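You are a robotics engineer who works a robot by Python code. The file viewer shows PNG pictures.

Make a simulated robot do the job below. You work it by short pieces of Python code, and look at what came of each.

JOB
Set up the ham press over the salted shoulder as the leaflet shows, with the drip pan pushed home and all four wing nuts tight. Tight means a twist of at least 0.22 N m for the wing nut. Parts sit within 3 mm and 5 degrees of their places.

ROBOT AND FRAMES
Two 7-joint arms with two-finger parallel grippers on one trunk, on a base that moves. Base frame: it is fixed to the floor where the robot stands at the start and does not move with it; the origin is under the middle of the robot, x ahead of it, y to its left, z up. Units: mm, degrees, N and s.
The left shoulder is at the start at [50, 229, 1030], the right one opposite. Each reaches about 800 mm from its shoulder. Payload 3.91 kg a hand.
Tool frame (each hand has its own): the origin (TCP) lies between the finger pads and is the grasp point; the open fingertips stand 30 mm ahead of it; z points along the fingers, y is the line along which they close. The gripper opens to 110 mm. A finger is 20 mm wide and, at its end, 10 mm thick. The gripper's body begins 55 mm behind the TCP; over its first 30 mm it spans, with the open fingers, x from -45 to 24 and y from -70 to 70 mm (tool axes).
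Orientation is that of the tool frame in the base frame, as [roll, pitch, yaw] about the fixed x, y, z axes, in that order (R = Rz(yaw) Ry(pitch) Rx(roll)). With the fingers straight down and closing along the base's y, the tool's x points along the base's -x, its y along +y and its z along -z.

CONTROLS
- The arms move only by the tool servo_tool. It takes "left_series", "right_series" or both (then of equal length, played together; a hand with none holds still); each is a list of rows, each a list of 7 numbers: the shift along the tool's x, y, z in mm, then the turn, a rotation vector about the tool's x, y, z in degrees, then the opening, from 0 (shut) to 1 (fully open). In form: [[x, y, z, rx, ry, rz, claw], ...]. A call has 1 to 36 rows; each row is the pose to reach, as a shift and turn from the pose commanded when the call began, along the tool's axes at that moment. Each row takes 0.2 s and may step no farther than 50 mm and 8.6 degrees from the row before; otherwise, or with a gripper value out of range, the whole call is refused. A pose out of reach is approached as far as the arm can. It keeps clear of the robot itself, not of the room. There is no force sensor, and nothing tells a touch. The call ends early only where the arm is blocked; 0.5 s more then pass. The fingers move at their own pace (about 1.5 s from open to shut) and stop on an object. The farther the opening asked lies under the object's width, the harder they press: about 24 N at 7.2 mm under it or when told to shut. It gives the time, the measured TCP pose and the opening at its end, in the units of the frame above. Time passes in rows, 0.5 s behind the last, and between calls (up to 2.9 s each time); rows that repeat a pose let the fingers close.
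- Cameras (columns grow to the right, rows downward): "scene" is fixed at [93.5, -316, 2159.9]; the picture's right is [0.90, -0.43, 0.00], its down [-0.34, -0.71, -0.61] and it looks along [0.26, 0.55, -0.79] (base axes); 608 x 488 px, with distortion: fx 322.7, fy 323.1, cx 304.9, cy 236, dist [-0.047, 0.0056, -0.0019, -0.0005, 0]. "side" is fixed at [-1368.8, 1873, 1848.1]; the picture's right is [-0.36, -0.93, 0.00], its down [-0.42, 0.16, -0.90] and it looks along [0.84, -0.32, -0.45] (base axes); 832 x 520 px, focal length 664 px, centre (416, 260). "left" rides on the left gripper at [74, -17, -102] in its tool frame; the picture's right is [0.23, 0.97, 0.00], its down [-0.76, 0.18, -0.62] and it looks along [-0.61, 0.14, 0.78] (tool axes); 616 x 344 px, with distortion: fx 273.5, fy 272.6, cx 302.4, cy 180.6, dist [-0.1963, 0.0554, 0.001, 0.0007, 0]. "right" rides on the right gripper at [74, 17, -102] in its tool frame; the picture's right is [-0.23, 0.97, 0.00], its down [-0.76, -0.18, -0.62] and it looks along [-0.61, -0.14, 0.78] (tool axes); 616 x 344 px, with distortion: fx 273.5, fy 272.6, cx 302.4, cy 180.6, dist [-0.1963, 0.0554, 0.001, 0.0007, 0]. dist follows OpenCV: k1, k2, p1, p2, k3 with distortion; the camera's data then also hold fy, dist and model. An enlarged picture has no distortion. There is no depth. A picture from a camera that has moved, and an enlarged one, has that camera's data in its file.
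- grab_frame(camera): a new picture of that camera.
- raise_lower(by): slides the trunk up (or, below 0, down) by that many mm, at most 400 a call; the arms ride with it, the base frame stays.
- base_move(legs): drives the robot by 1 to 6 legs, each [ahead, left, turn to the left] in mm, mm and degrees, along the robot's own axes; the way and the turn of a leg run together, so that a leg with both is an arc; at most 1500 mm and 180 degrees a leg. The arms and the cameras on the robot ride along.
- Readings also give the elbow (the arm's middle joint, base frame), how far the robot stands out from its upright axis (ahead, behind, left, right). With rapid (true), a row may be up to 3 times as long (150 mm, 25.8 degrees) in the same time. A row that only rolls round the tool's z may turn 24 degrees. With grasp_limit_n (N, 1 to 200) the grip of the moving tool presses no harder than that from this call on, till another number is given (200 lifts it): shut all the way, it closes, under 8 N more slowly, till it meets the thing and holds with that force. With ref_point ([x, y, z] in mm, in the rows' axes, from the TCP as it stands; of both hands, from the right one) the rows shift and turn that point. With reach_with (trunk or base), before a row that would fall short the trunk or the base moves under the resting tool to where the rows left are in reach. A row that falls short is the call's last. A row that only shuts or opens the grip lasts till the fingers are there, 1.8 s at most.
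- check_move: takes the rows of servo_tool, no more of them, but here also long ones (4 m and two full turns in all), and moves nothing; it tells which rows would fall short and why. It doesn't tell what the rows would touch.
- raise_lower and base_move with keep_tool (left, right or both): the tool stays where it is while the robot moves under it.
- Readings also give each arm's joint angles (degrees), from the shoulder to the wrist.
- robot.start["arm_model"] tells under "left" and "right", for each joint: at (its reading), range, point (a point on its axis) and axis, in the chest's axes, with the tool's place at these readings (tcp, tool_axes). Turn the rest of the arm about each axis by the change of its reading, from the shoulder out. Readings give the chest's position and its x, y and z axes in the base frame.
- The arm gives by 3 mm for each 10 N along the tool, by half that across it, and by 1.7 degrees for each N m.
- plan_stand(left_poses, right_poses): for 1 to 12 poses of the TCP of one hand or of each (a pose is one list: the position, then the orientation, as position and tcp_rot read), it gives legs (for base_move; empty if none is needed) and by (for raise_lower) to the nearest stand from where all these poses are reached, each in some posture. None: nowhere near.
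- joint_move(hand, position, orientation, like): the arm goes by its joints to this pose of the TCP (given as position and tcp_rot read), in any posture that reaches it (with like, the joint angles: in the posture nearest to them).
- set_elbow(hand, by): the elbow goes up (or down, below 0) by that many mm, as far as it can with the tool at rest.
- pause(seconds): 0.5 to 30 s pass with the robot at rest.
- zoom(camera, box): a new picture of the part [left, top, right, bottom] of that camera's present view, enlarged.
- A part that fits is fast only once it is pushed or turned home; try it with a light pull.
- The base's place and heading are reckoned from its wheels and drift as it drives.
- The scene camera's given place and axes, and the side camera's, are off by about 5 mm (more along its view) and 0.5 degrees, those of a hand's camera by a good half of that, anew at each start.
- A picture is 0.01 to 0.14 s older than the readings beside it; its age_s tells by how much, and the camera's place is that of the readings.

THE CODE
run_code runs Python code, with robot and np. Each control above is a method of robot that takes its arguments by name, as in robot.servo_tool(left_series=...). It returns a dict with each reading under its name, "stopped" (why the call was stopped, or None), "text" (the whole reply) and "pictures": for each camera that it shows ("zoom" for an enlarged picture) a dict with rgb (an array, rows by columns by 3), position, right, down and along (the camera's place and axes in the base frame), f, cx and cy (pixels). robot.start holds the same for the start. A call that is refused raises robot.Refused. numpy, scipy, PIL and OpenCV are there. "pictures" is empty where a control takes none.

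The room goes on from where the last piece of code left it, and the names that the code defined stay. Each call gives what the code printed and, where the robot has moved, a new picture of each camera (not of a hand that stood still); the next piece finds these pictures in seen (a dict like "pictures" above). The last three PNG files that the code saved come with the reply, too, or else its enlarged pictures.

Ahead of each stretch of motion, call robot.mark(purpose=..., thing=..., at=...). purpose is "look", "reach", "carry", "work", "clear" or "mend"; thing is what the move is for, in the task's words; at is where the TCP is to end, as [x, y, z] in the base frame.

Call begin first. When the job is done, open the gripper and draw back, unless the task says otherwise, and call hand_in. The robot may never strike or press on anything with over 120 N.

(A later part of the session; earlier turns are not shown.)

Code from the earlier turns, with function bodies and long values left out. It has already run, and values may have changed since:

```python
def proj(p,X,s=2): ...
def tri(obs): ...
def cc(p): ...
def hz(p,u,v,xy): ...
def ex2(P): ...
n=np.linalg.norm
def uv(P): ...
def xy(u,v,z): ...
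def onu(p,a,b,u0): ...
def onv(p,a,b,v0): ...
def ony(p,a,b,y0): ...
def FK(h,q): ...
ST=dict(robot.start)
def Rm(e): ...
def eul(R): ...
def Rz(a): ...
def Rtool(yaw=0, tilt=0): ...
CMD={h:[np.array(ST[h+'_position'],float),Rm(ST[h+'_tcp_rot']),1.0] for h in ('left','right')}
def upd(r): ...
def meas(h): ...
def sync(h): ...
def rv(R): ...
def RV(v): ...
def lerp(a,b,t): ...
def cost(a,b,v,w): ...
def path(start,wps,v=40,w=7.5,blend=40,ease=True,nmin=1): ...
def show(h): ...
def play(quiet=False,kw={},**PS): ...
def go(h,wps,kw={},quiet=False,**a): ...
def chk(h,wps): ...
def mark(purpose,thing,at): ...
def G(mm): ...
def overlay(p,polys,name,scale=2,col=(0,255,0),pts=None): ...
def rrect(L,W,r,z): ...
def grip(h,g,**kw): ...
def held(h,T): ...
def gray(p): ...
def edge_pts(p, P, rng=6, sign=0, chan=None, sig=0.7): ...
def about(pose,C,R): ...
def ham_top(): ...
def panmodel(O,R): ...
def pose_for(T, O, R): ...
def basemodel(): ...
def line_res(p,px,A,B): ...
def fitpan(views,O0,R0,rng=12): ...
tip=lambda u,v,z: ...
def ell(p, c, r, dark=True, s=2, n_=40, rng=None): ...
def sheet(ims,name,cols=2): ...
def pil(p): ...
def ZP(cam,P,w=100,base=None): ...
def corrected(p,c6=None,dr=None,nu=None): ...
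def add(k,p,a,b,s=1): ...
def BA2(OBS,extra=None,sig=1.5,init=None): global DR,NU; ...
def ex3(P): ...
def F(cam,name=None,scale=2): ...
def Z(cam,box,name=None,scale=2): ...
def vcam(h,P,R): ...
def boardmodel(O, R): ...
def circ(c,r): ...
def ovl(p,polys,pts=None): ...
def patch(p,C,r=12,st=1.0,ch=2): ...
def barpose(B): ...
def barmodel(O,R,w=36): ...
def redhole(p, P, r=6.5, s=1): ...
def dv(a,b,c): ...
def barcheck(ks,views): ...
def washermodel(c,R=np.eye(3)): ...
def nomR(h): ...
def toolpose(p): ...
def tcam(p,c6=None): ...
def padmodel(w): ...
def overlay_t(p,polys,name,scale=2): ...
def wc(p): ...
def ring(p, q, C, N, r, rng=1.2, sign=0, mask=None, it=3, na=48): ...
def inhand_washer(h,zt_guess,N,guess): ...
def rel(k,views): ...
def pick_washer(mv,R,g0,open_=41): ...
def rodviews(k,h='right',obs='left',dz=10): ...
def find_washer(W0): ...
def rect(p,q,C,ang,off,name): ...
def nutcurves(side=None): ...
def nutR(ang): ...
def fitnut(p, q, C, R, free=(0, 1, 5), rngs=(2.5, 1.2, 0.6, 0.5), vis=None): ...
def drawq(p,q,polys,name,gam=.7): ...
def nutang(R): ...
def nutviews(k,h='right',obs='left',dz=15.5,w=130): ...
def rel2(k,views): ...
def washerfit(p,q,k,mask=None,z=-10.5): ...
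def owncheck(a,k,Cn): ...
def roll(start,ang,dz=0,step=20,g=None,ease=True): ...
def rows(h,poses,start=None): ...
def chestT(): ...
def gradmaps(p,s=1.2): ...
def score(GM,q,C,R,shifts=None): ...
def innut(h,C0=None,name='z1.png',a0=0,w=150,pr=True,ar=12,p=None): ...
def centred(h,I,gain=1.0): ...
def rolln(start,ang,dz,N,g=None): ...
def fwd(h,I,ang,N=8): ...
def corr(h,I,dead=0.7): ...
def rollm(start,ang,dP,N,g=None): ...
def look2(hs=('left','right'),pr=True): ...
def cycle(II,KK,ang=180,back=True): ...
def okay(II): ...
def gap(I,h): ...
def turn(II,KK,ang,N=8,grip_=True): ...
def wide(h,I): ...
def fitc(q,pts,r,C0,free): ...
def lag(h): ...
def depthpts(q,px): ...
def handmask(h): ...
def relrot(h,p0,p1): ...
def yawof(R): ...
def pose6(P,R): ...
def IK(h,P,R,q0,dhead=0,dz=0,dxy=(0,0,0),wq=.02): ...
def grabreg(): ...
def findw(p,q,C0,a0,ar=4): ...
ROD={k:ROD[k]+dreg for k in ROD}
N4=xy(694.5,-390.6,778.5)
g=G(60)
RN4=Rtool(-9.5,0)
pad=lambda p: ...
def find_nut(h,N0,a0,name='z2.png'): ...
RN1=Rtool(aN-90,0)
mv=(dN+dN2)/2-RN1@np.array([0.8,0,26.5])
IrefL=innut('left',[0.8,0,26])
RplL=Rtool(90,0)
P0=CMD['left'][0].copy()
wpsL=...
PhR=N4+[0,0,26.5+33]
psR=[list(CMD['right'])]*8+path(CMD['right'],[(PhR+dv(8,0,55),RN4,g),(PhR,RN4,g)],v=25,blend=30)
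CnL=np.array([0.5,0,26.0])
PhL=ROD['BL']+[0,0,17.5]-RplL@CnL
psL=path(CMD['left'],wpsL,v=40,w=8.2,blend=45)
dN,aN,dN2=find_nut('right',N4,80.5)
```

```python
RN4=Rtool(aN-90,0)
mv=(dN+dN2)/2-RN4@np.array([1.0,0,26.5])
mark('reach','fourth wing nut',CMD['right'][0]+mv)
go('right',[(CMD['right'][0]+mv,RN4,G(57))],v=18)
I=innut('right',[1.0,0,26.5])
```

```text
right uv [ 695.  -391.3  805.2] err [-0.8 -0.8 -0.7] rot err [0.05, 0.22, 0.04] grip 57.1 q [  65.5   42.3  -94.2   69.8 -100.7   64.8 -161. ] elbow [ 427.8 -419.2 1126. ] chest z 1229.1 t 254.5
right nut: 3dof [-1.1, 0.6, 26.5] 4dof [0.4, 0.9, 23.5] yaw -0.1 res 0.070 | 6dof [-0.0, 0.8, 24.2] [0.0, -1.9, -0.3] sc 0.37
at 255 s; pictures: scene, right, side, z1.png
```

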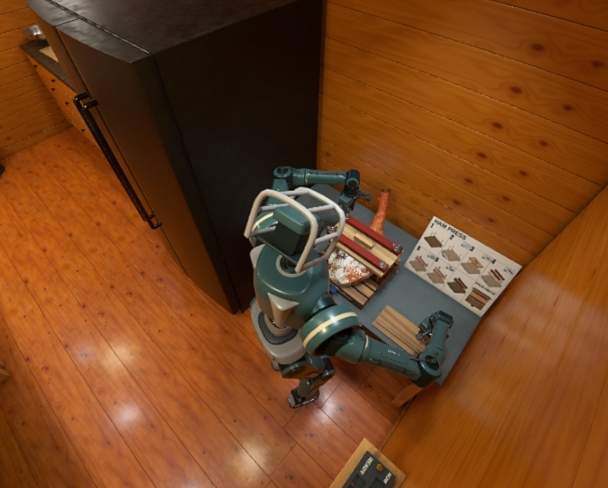

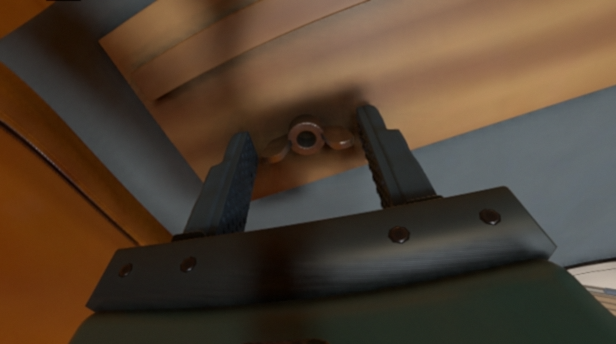

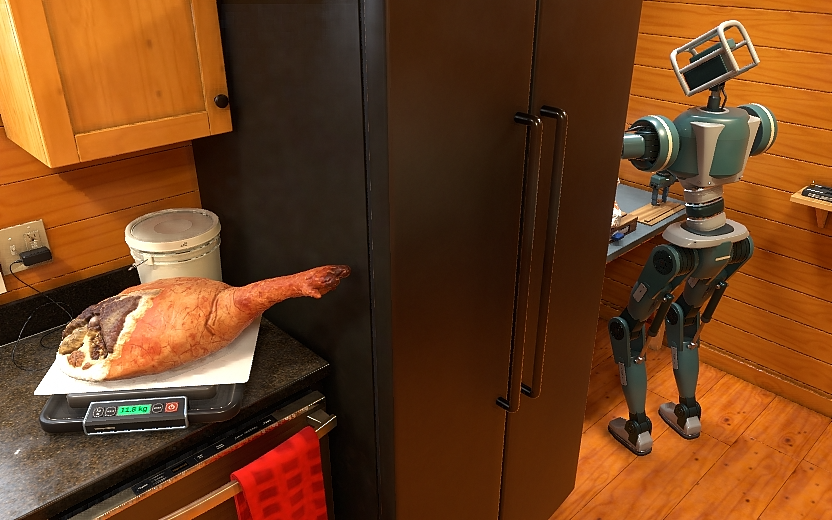

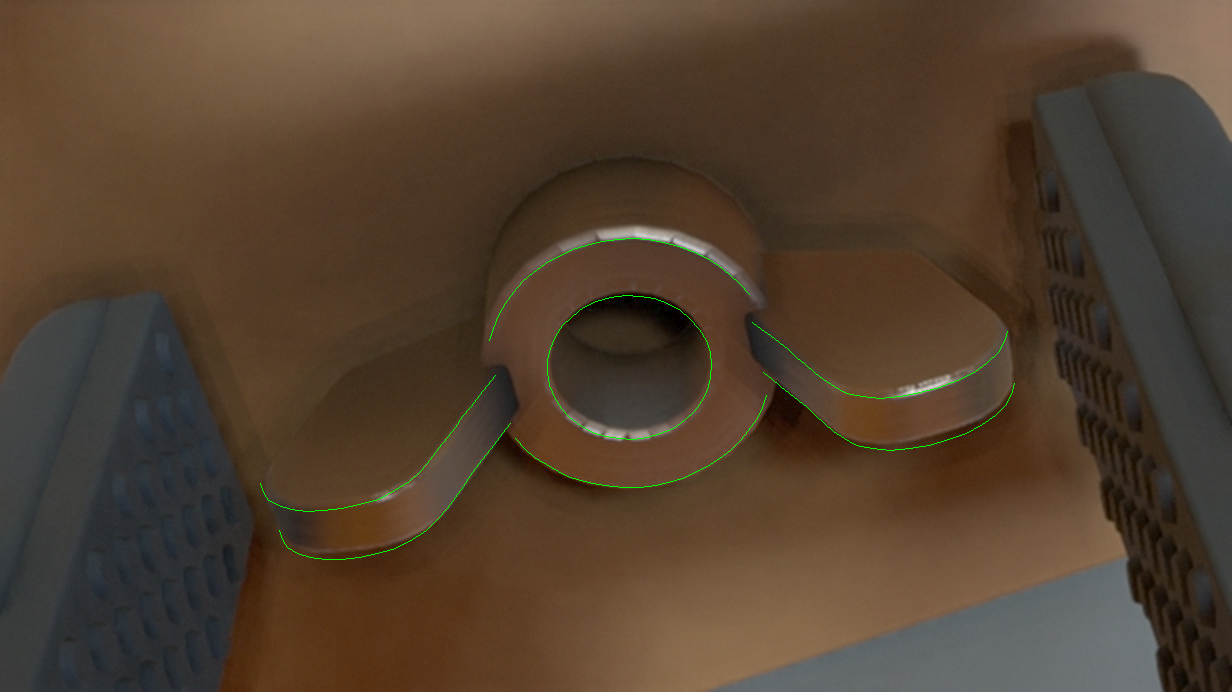

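```python
P=CMD['right'][0]+RN4@np.array([-1.0,0.7,-0.8])
play(right=[[P,RN4,G(56)],[P,RN4,0.]])
IrefR=innut('right',[0.8,0,25.5])
CnR=(IrefR['C']+IrefR['C6']+IrefR['C3'])/3; print(CnR)
if 46<ST['right_grip_width']<48.5 and abs(IrefR['yaw'])<3:
    RplR=Rtool(12,0); PhR=ROD['FR']+[0,0,17]-RplR@CnR; P0=CMD['right'][0].copy()
    wps=[(P0+dv(3,10,90),Rtool(-6,0),0.),(xy(750,-185,1070),Rtool(8,0),0.),(PhR+dv(0,0,35),RplR,0.),(PhR,RplR,0.)]
    chk('right',wps)
    mark('carry','fourth wing nut',PhR)
    go('right',wps,v=42,w=8.2,blend=45); show('left')
    aR=innut('right',CnR,'z1.png'); aL=innut('left',CnL,'z2.png')
    b=ZP('right',ROD['BL']+[0,0,4],50); drawq(b,wc(b),[],'z3.png',.6)
```

```text
right uv [ 696.1 -390.6  805.9] err [-0.9 -0.7 -0.8] rot err [0.05, 0.22, 0.04] grip 47.0 q [  65.7   42.2  -94.1   69.6 -100.6   65.  -161.2] elbow [ 428.1 -415.2 1127.5] chest z 1229.1 t 255.7
right nut: 3dof [1.2, 0.1, 25.5] 4dof [1.4, 0.1, 25.1] yaw 0.1 res 0.076 | 6dof [1.2, 0.1, 25.3] [-0.2, -1.8, -0.1] sc 0.36
[ 1.3  0.1 25.3]
every row is in reach
right uv [ 774.3  -71.  1027.1] err [ 3.4 -1.1  0.8] rot err [-0.22, -0.03, 0.1] grip 47.0 q [  86.4    8.5  -88.3   80.7  -93.8   90.7 -141. ] elbow [ 567.8 -291.9 1214.6] chest z 1233.8 t 258.9
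left uv [ 887.9  215.3 1025.5] err [ 0.7  0.9 -1.8] rot err [-0.28, -0.11, -0.3] grip 47.2 q [ 76.6  60.2 -75.4  96.2  83.9 -93.4 145.8] elbow [ 704.6  452.5 1201.7] chest z 1233.8 t 258.9
right nut: 3dof [1.5, 0.1, 25.3] 4dof [0.7, 0.0, 26.8] yaw -0.2 res 0.075 | 6dof [0.7, 0.1, 26.2] [-0.2, -2.0, -0.3] sc 0.32
left nut: 3dof [0.6, 0.1, 26.0] 4dof [0.4, 0.1, 26.4] yaw 0.2 res 0.096 | 6dof [0.5, 0.0, 26.0] [0.8, -1.0, 0.8] sc 0.40
at 259 s; pictures: scene, right, side, z1.png, z2.png, z3.png
```

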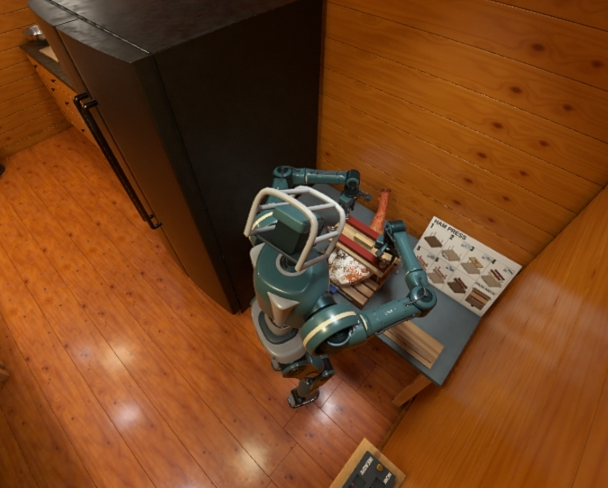

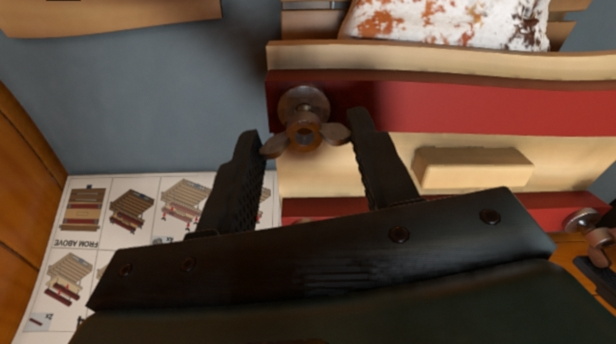

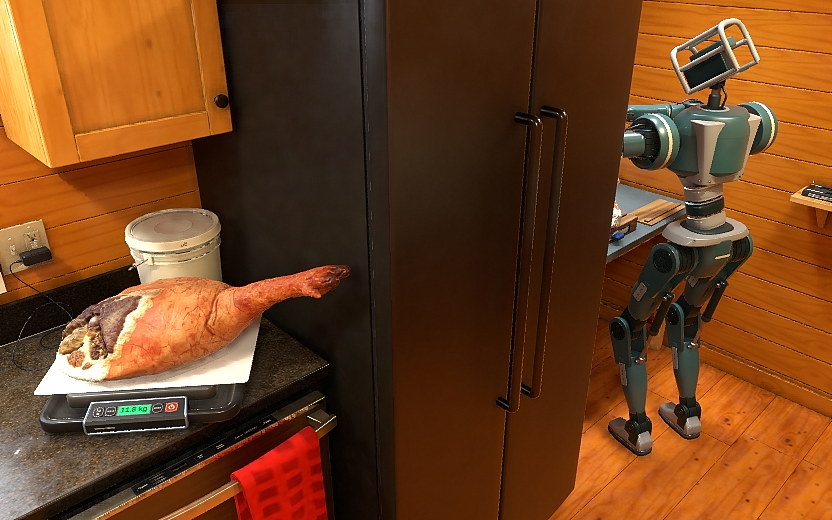

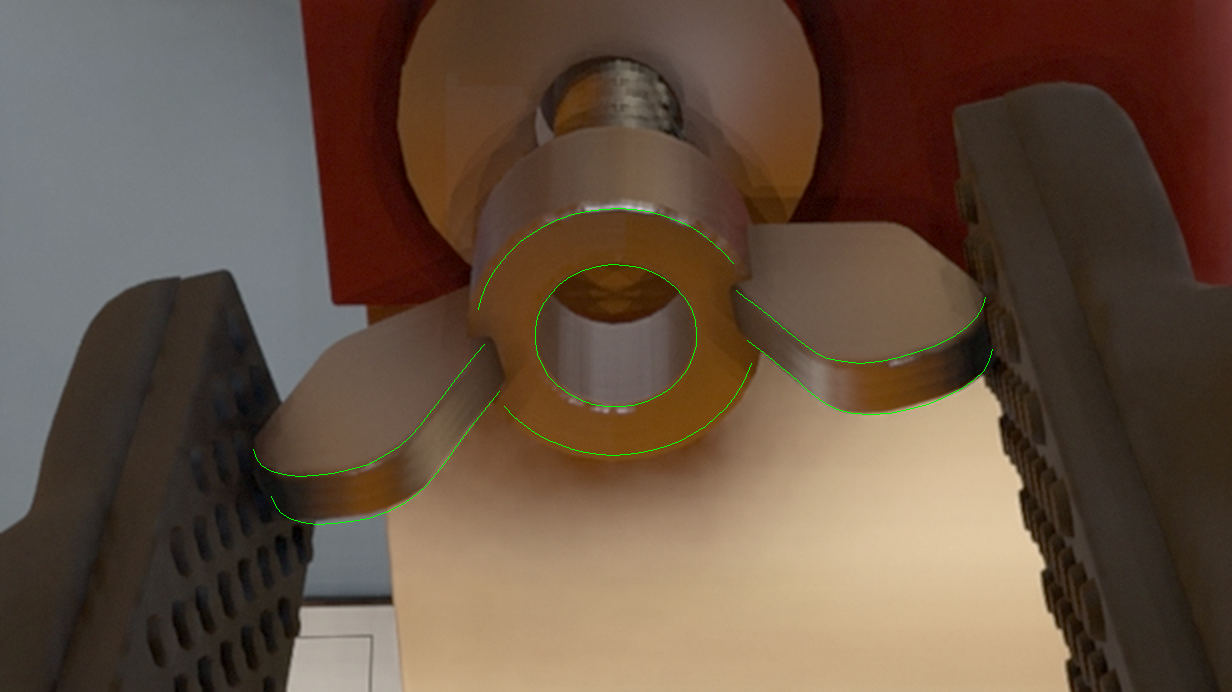

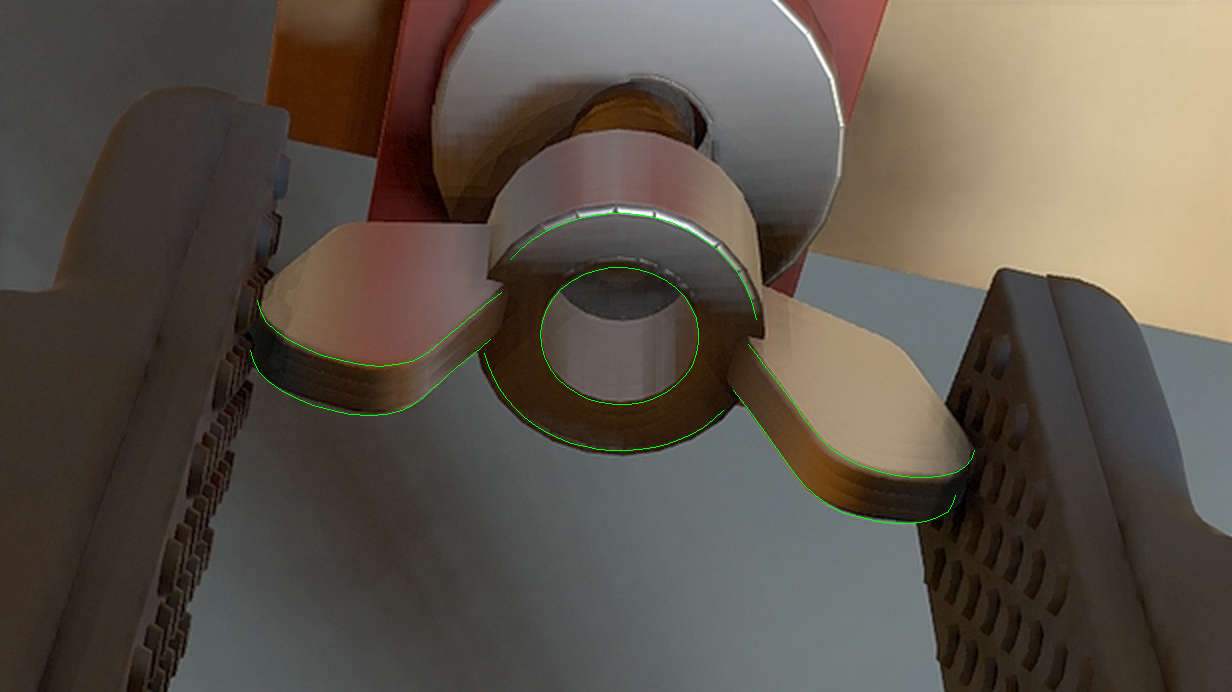

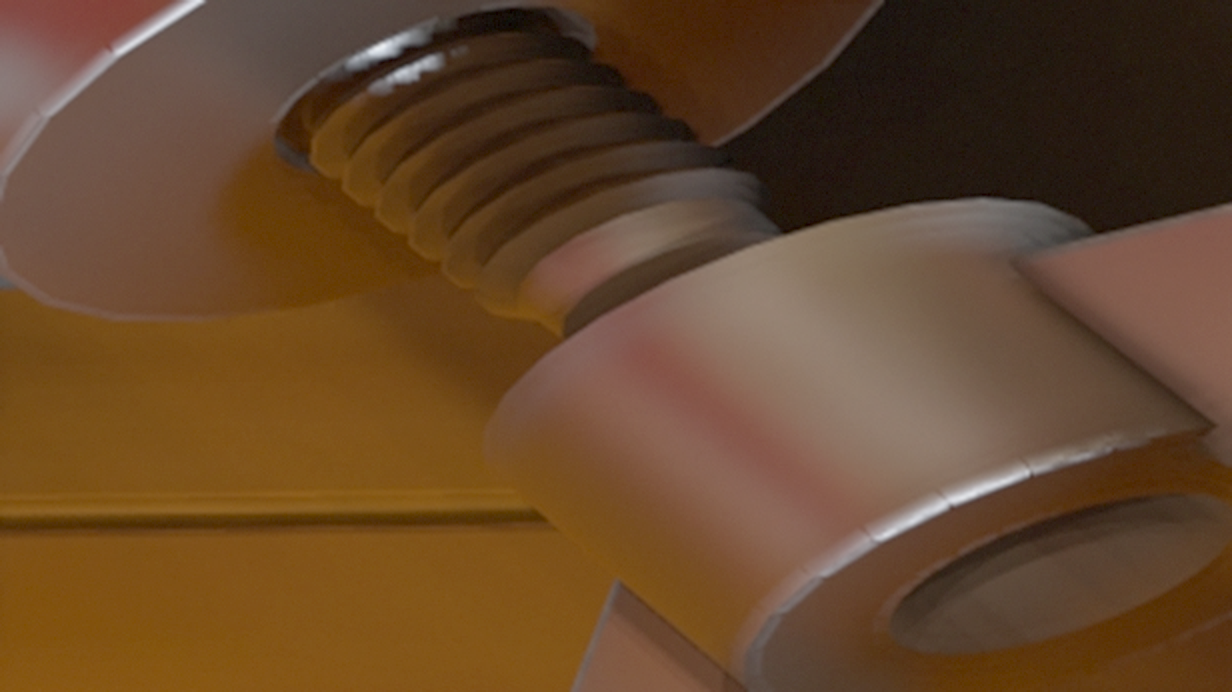

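```python
def ownrod(h,k,Cn,name):
    b=F(h); q=tcam(b); c=proj(q,Cn+[0,0,22],1); p=Z(h,[c[0]-60,c[1]-33.5,c[0]+60,c[1]+33.5]); q=tcam(p)
    Pt,Rt=toolpose(p); W=Rt.T@(ROD[k]-[0,0,10.9]-Pt); zz=np.array([0,0,1.])
    m=lambda d:d[0]>-.35
    W,rr,res=ring(p,q,W,zz,15.95,rng=3,mask=m,na=96); W,rr,res=ring(p,q,W,zz,15.95,rng=.8,mask=m,na=96)
    Ws=q['position']+(W-q['position'])*15.95/rr
    print(h,'washer in tool',np.round(W,2).tolist(),'r %.2f'%rr,'by size',np.round(Ws,2).tolist(),'nut',Cn)
    drawq(p,q,[circ(W,rr),circ(W,5),circ(W-[0,0,10.9],4)],name,.6); return p,W,Ws
pR,WR,WRs=ownrod('right','FR',CnR,'z1.png'); pL,WL,WLs=ownrod('left','BL',CnL,'z2.png')
bS=ZP('scene',ROD['FR']+[0,0,5],40); imS=drawq(bS,cc(bS),[],None,.6)
bO=ZP('right',ROD['BL']+[0,0,4],70); imO=drawq(bO,wc(bO),[circ(ROD['BL'],4),circ(ROD['BL']-[0,0,10.5],5),circ(ROD['BL']+[0,0,16],5.3)],None,.6)
imO.save('z3.png'); imS.save('zS.png')
```

```text
right washer in tool [2.54, 0.21, 55.69] r 16.27 by size [3.91, 0.51, 52.59] nut [ 1.3  0.1 25.3]
left washer in tool [1.31, 1.02, 53.64] r 16.05 by size [1.79, 0.91, 52.64] nut [ 0.5  0.  26. ]
at 259 s; pictures: z2.png, z3.png, zS.png
```

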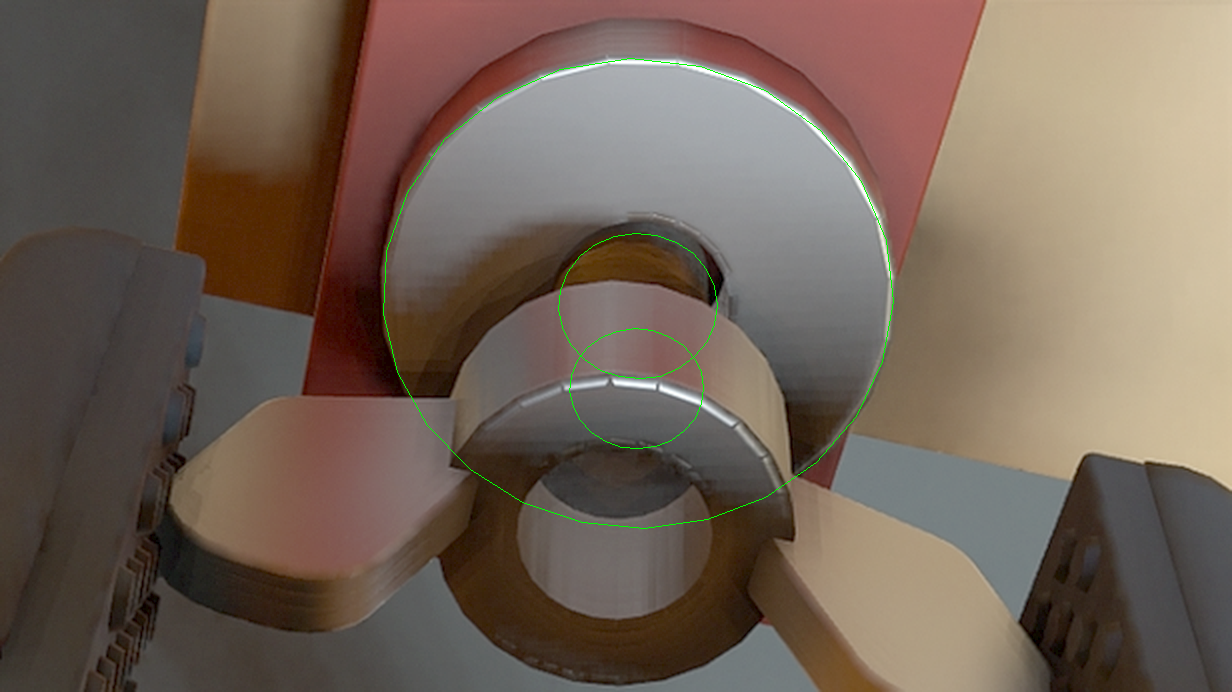

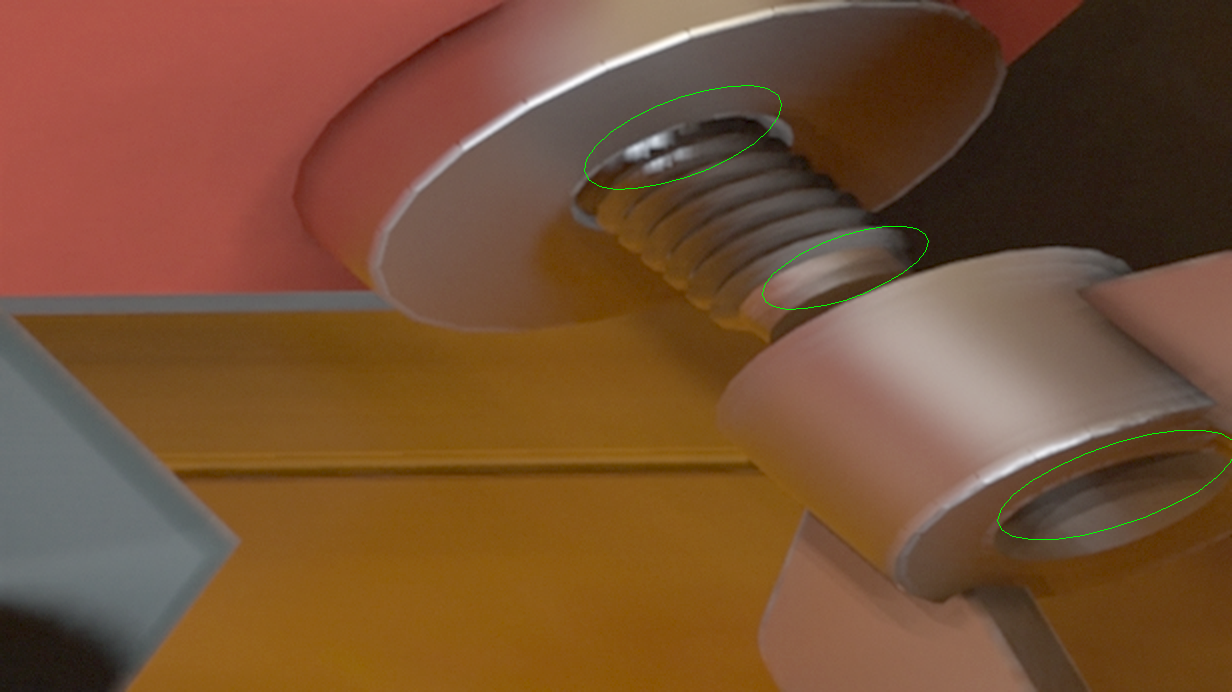

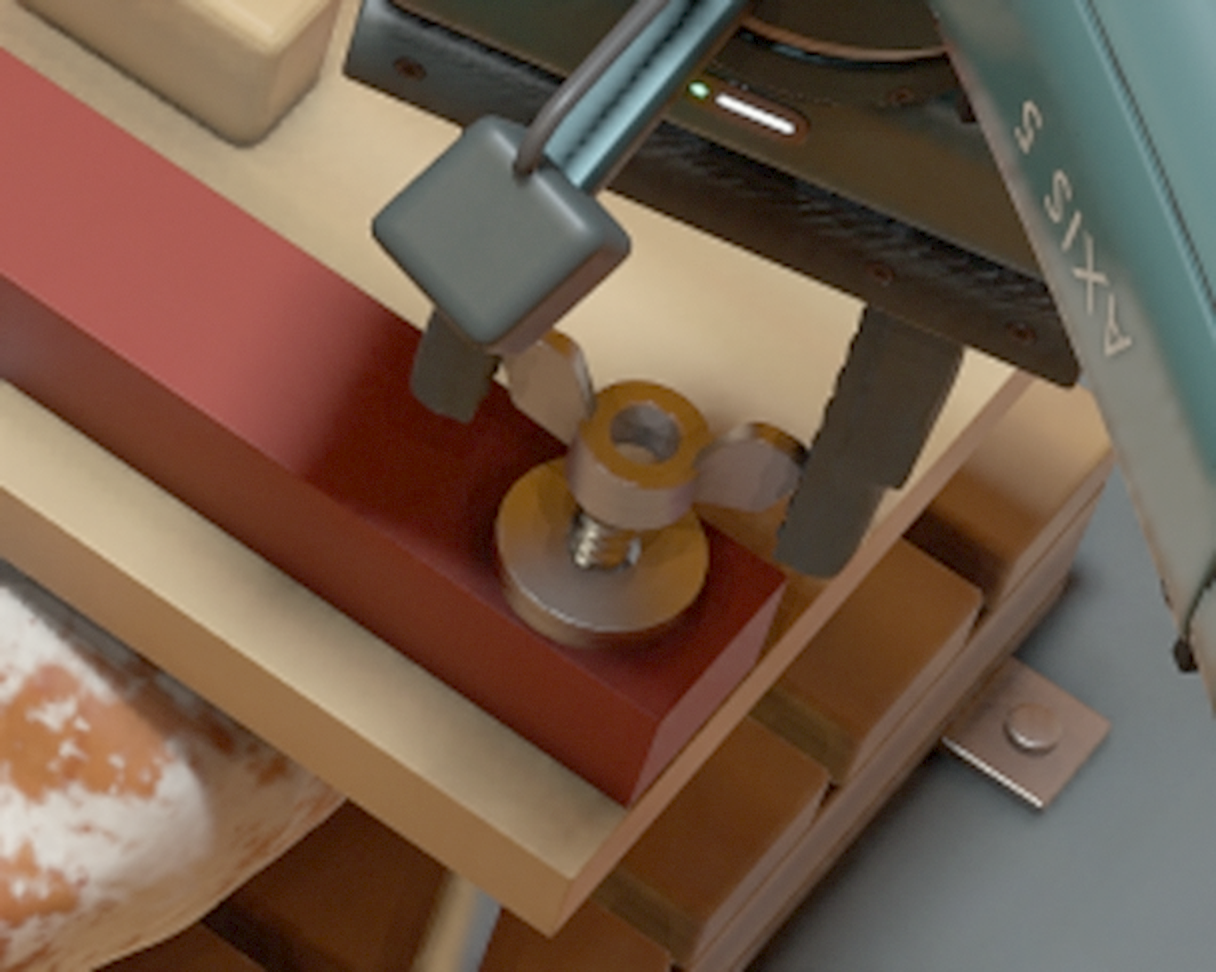

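```python
drawq(pR,tcam(pR),[circ(WR,16),circ(WR,5),circ(WR-[0,0,10.9],4)],'z1.png',.6)
drawq(pL,tcam(pL),[circ(WL,16),circ(WL,5),circ(WL-[0,0,10.9],4)],'z2.png',.6)
```

```text
at 259 s; pictures: z1.png, z2.png
```

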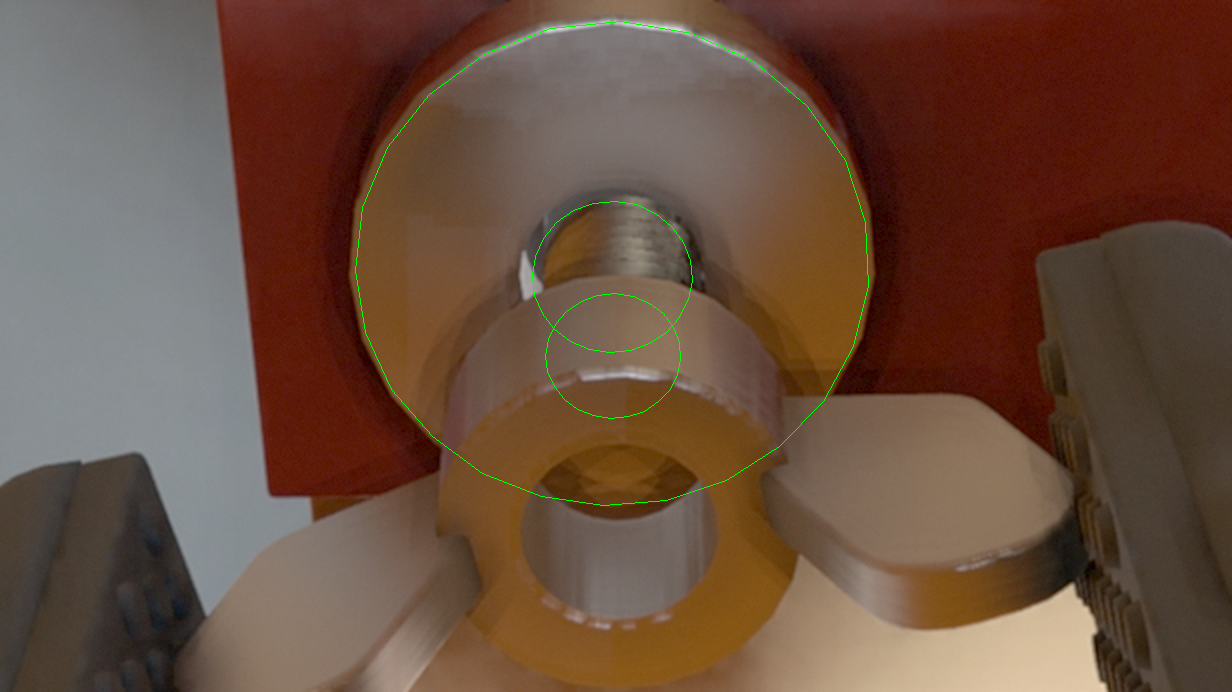

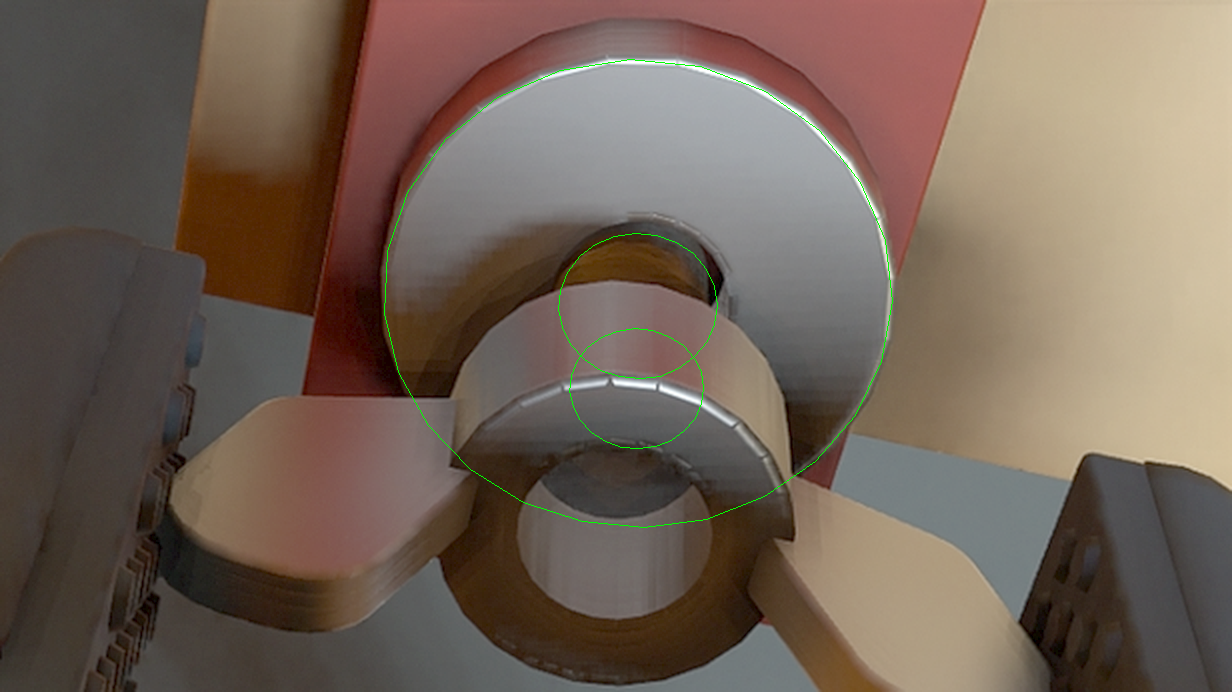

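```python
qs=cc(bS); d_=proj(qs,ROD['FR'])-proj(qs,ROD['FR']-[0,0,10.9])
eR=rel2('FR',[(wc(pR),(623,354),(619,533)),(qs,tuple(np.array([599,540])+d_),(645,433))])
eL=rel2('BL',[(wc(pL),(631,392),(614,532)),(wc(bO),(851,306),(1116,503))])
for h,W,Ws,Cn_ in (('right',WR,WRs,CnR),('left',WL,WLs,CnL)):
    print(h,'own only',uv(CMD[h][1]@(Cn_-(W-[0,0,10.9]))),uv(CMD[h][1]@(Cn_-(Ws-[0,0,10.9]))))
```

```text
offset [2.32, -0.37, 16.82] [0.0, 0.0]
offset [0.41, 1.55, 14.15] [0.2, 0.2]
right own only [ 1.3  0.1 19.5] [ 2.7  0.1 16.4]
left own only [ 1.   0.8 16.7] [ 0.9  1.3 15.7]
at 259 s; pictures: none, as the robot has not moved
```

```python
eR=np.array([2.4,-0.3,16.7]); eL=np.array([.55,1.45,14.7])
PS={}
for h,e in (('right',eR),('left',eL)):
    P,R,_=CMD[h]; c=dv(-e[0],-e[1],0); PS[h]=[[P+c+[0,0,-(e[2]-12.8)*.3],R,0.],[P+c+[0,0,-(e[2]-12.8)],R,0.]]
mark('carry','third and fourth wing nuts',PS['right'][-1][0])
play(**PS)
aR=innut('right',CnR,'z1.png'); aL=innut('left',CnL,'z2.png')
bO=ZP('right',ROD['BL']+[0,0,4],70); drawq(bO,wc(bO),[],'z3.png',.6)
```

```text
right uv [ 771.8  -70.5 1023.6] err [ 3.3 -0.9  1.2] rot err [0.14, -0.03, 0.1] grip 47.2 q [  86.     9.   -88.5   81.8  -94.1   90.2 -140.3] elbow [ 567.  -292.2 1213.3] chest z 1233.9 t 259.6
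left uv [ 887.1  213.9 1024.5] err [ 0.4  0.9 -0.9] rot err [-0.28, -0.11, -0.2] grip 47.2 q [ 76.4  60.2 -75.4  96.5  83.8 -93.3 146.1] elbow [ 704.6  452.5 1201.7] chest z 1233.9 t 259.6
right nut: 3dof [0.9, -0.0, 25.3] 4dof [1.4, -0.0, 24.7] yaw -1.9 res 0.095 | 6dof [2.4, 0.2, 22.4] [-1.8, -3.8, -2.9] sc 0.28
left nut: 3dof [0.6, 0.1, 26.0] 4dof [0.3, 0.1, 26.5] yaw 0.2 res 0.097 | 6dof [0.4, 0.1, 26.2] [0.6, -1.0, 0.6] sc 0.40
at 260 s; pictures: scene, right, side, z1.png, z2.png, z3.png
```

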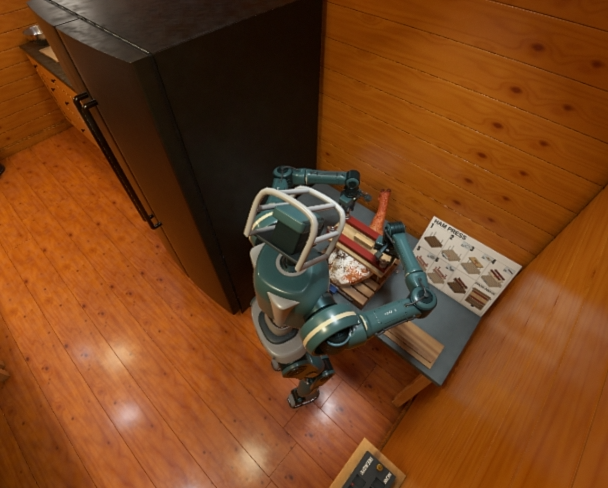

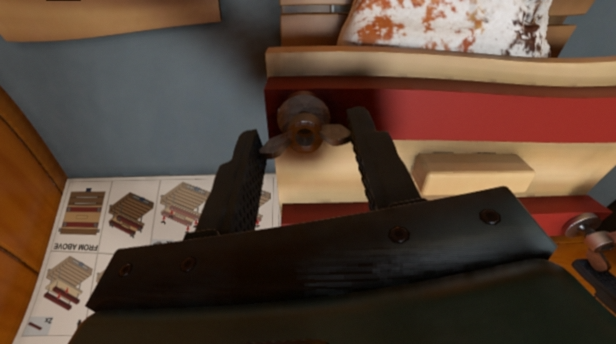

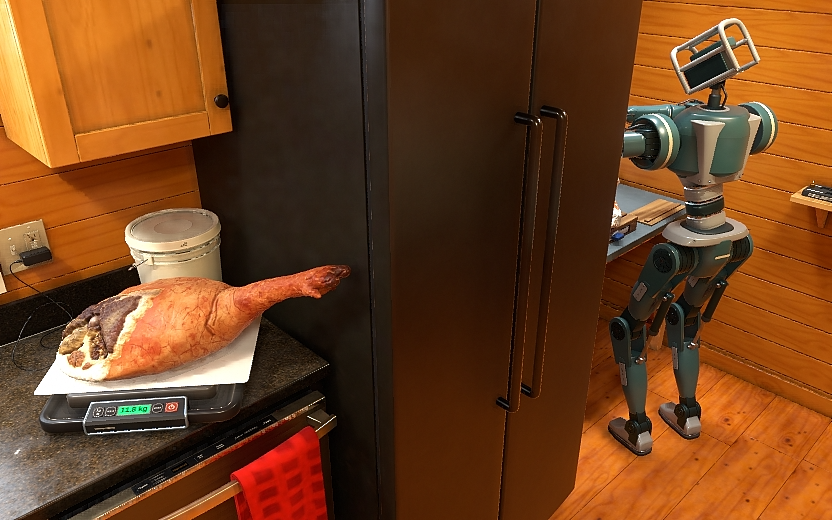

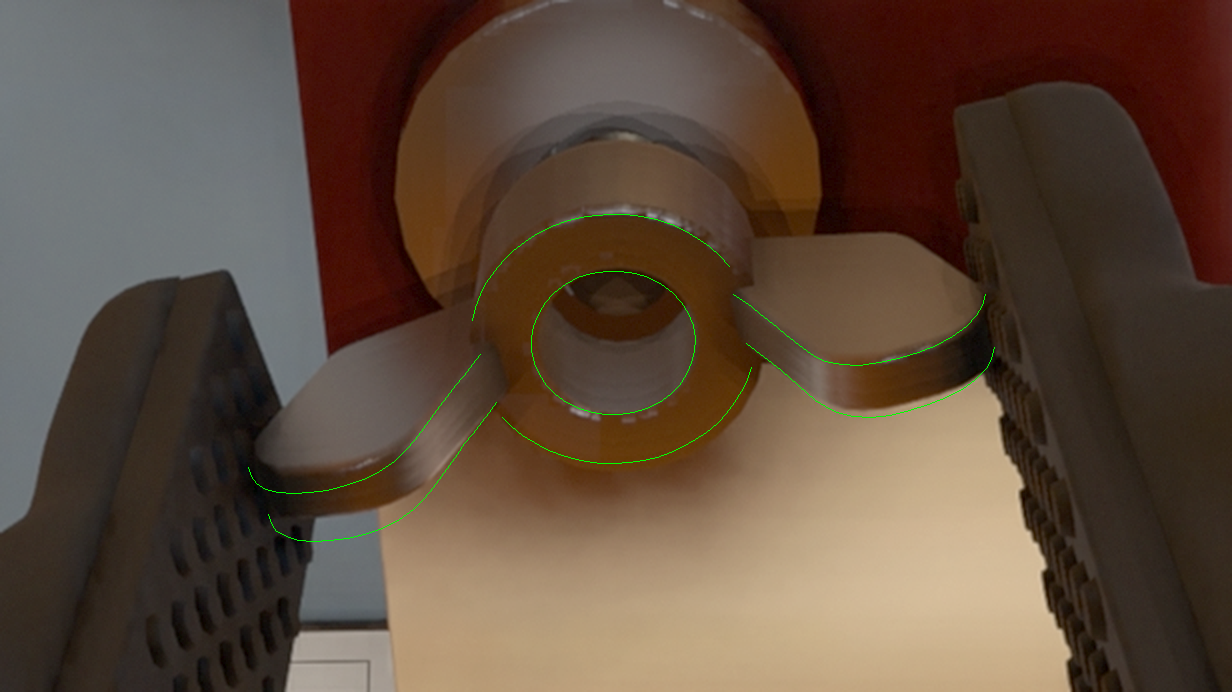

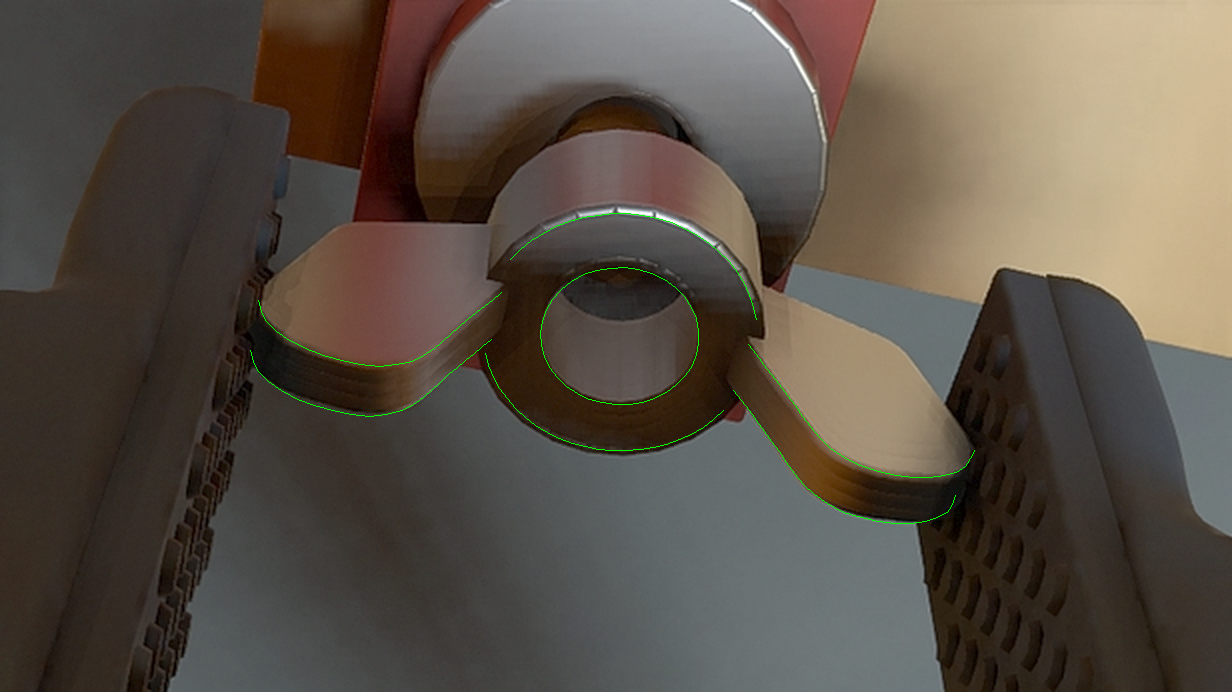

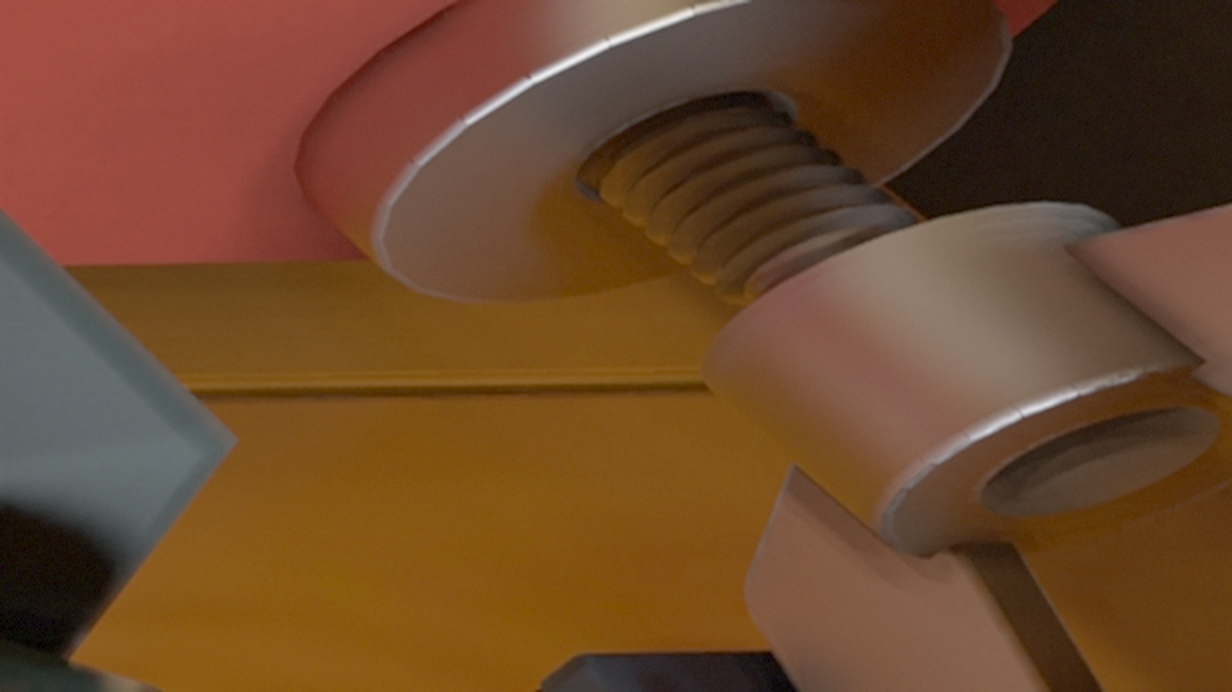

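```python
eL=rel2('BL',[(wc(aL['p']),(619,234),(620,336)),(wc(bO),(858,279),(1099,462))])
PS={}
P,R,_=CMD['right']; PS['right']=[[P+R@np.array([-1.2,0,0.3]),R,0.],[P+R@np.array([-1.2,0,1.5]),R,0.]]
P,R,_=CMD['left']; c=dv(-eL[0],-eL[1],0); PS['left']=[[P+c+[0,0,-.5],R,0.],[P+c+[0,0,-(eL[2]-11.0)],R,0.]]
if n(c)<1.5 and eL[2]<15.5:
    play(**PS)
    aR=innut('right',CnR,'z1.png'); aL=innut('left',CnL,'z2.png')
    bO=ZP('right',ROD['BL']+[0,0,4],70); drawq(bO,wc(bO),[],'z3.png',.6)
```

```text
offset [-0.35, 0.58, 13.33] [0.0, 0.0]
right uv [ 770.8  -69.1 1022.5] err [1.2 0.3 1.6] rot err [-0.17, -0.11, -0.0] grip 47.2 q [  85.9    8.7  -88.6   81.4  -94.2   90.2 -140.4] elbow [ 568.5 -293.7 1213.6] chest z 1233.9 t 260.3
left uv [ 887.   214.1 1022.5] err [-0.   1.8 -0.6] rot err [-0.15, -0.17, -0.2] grip 47.2 q [ 76.1  60.  -75.5  96.3  83.5 -92.9 146. ] elbow [ 705.5  453.3 1199.5] chest z 1233.9 t 260.3
right nut: 3dof [1.3, 0.1, 25.3] 4dof [0.4, 0.0, 27.1] yaw -0.4 res 0.086 | 6dof [0.4, 0.0, 26.8] [0.4, -1.8, -0.0] sc 0.33
left nut: 3dof [0.7, 0.1, 26.0] 4dof [0.2, 0.1, 26.8] yaw 0.1 res 0.101 | 6dof [0.4, 0.0, 26.2] [0.9, -1.1, 0.7] sc 0.39
at 260 s; pictures: scene, side, z1.png, z2.png, z3.png
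```

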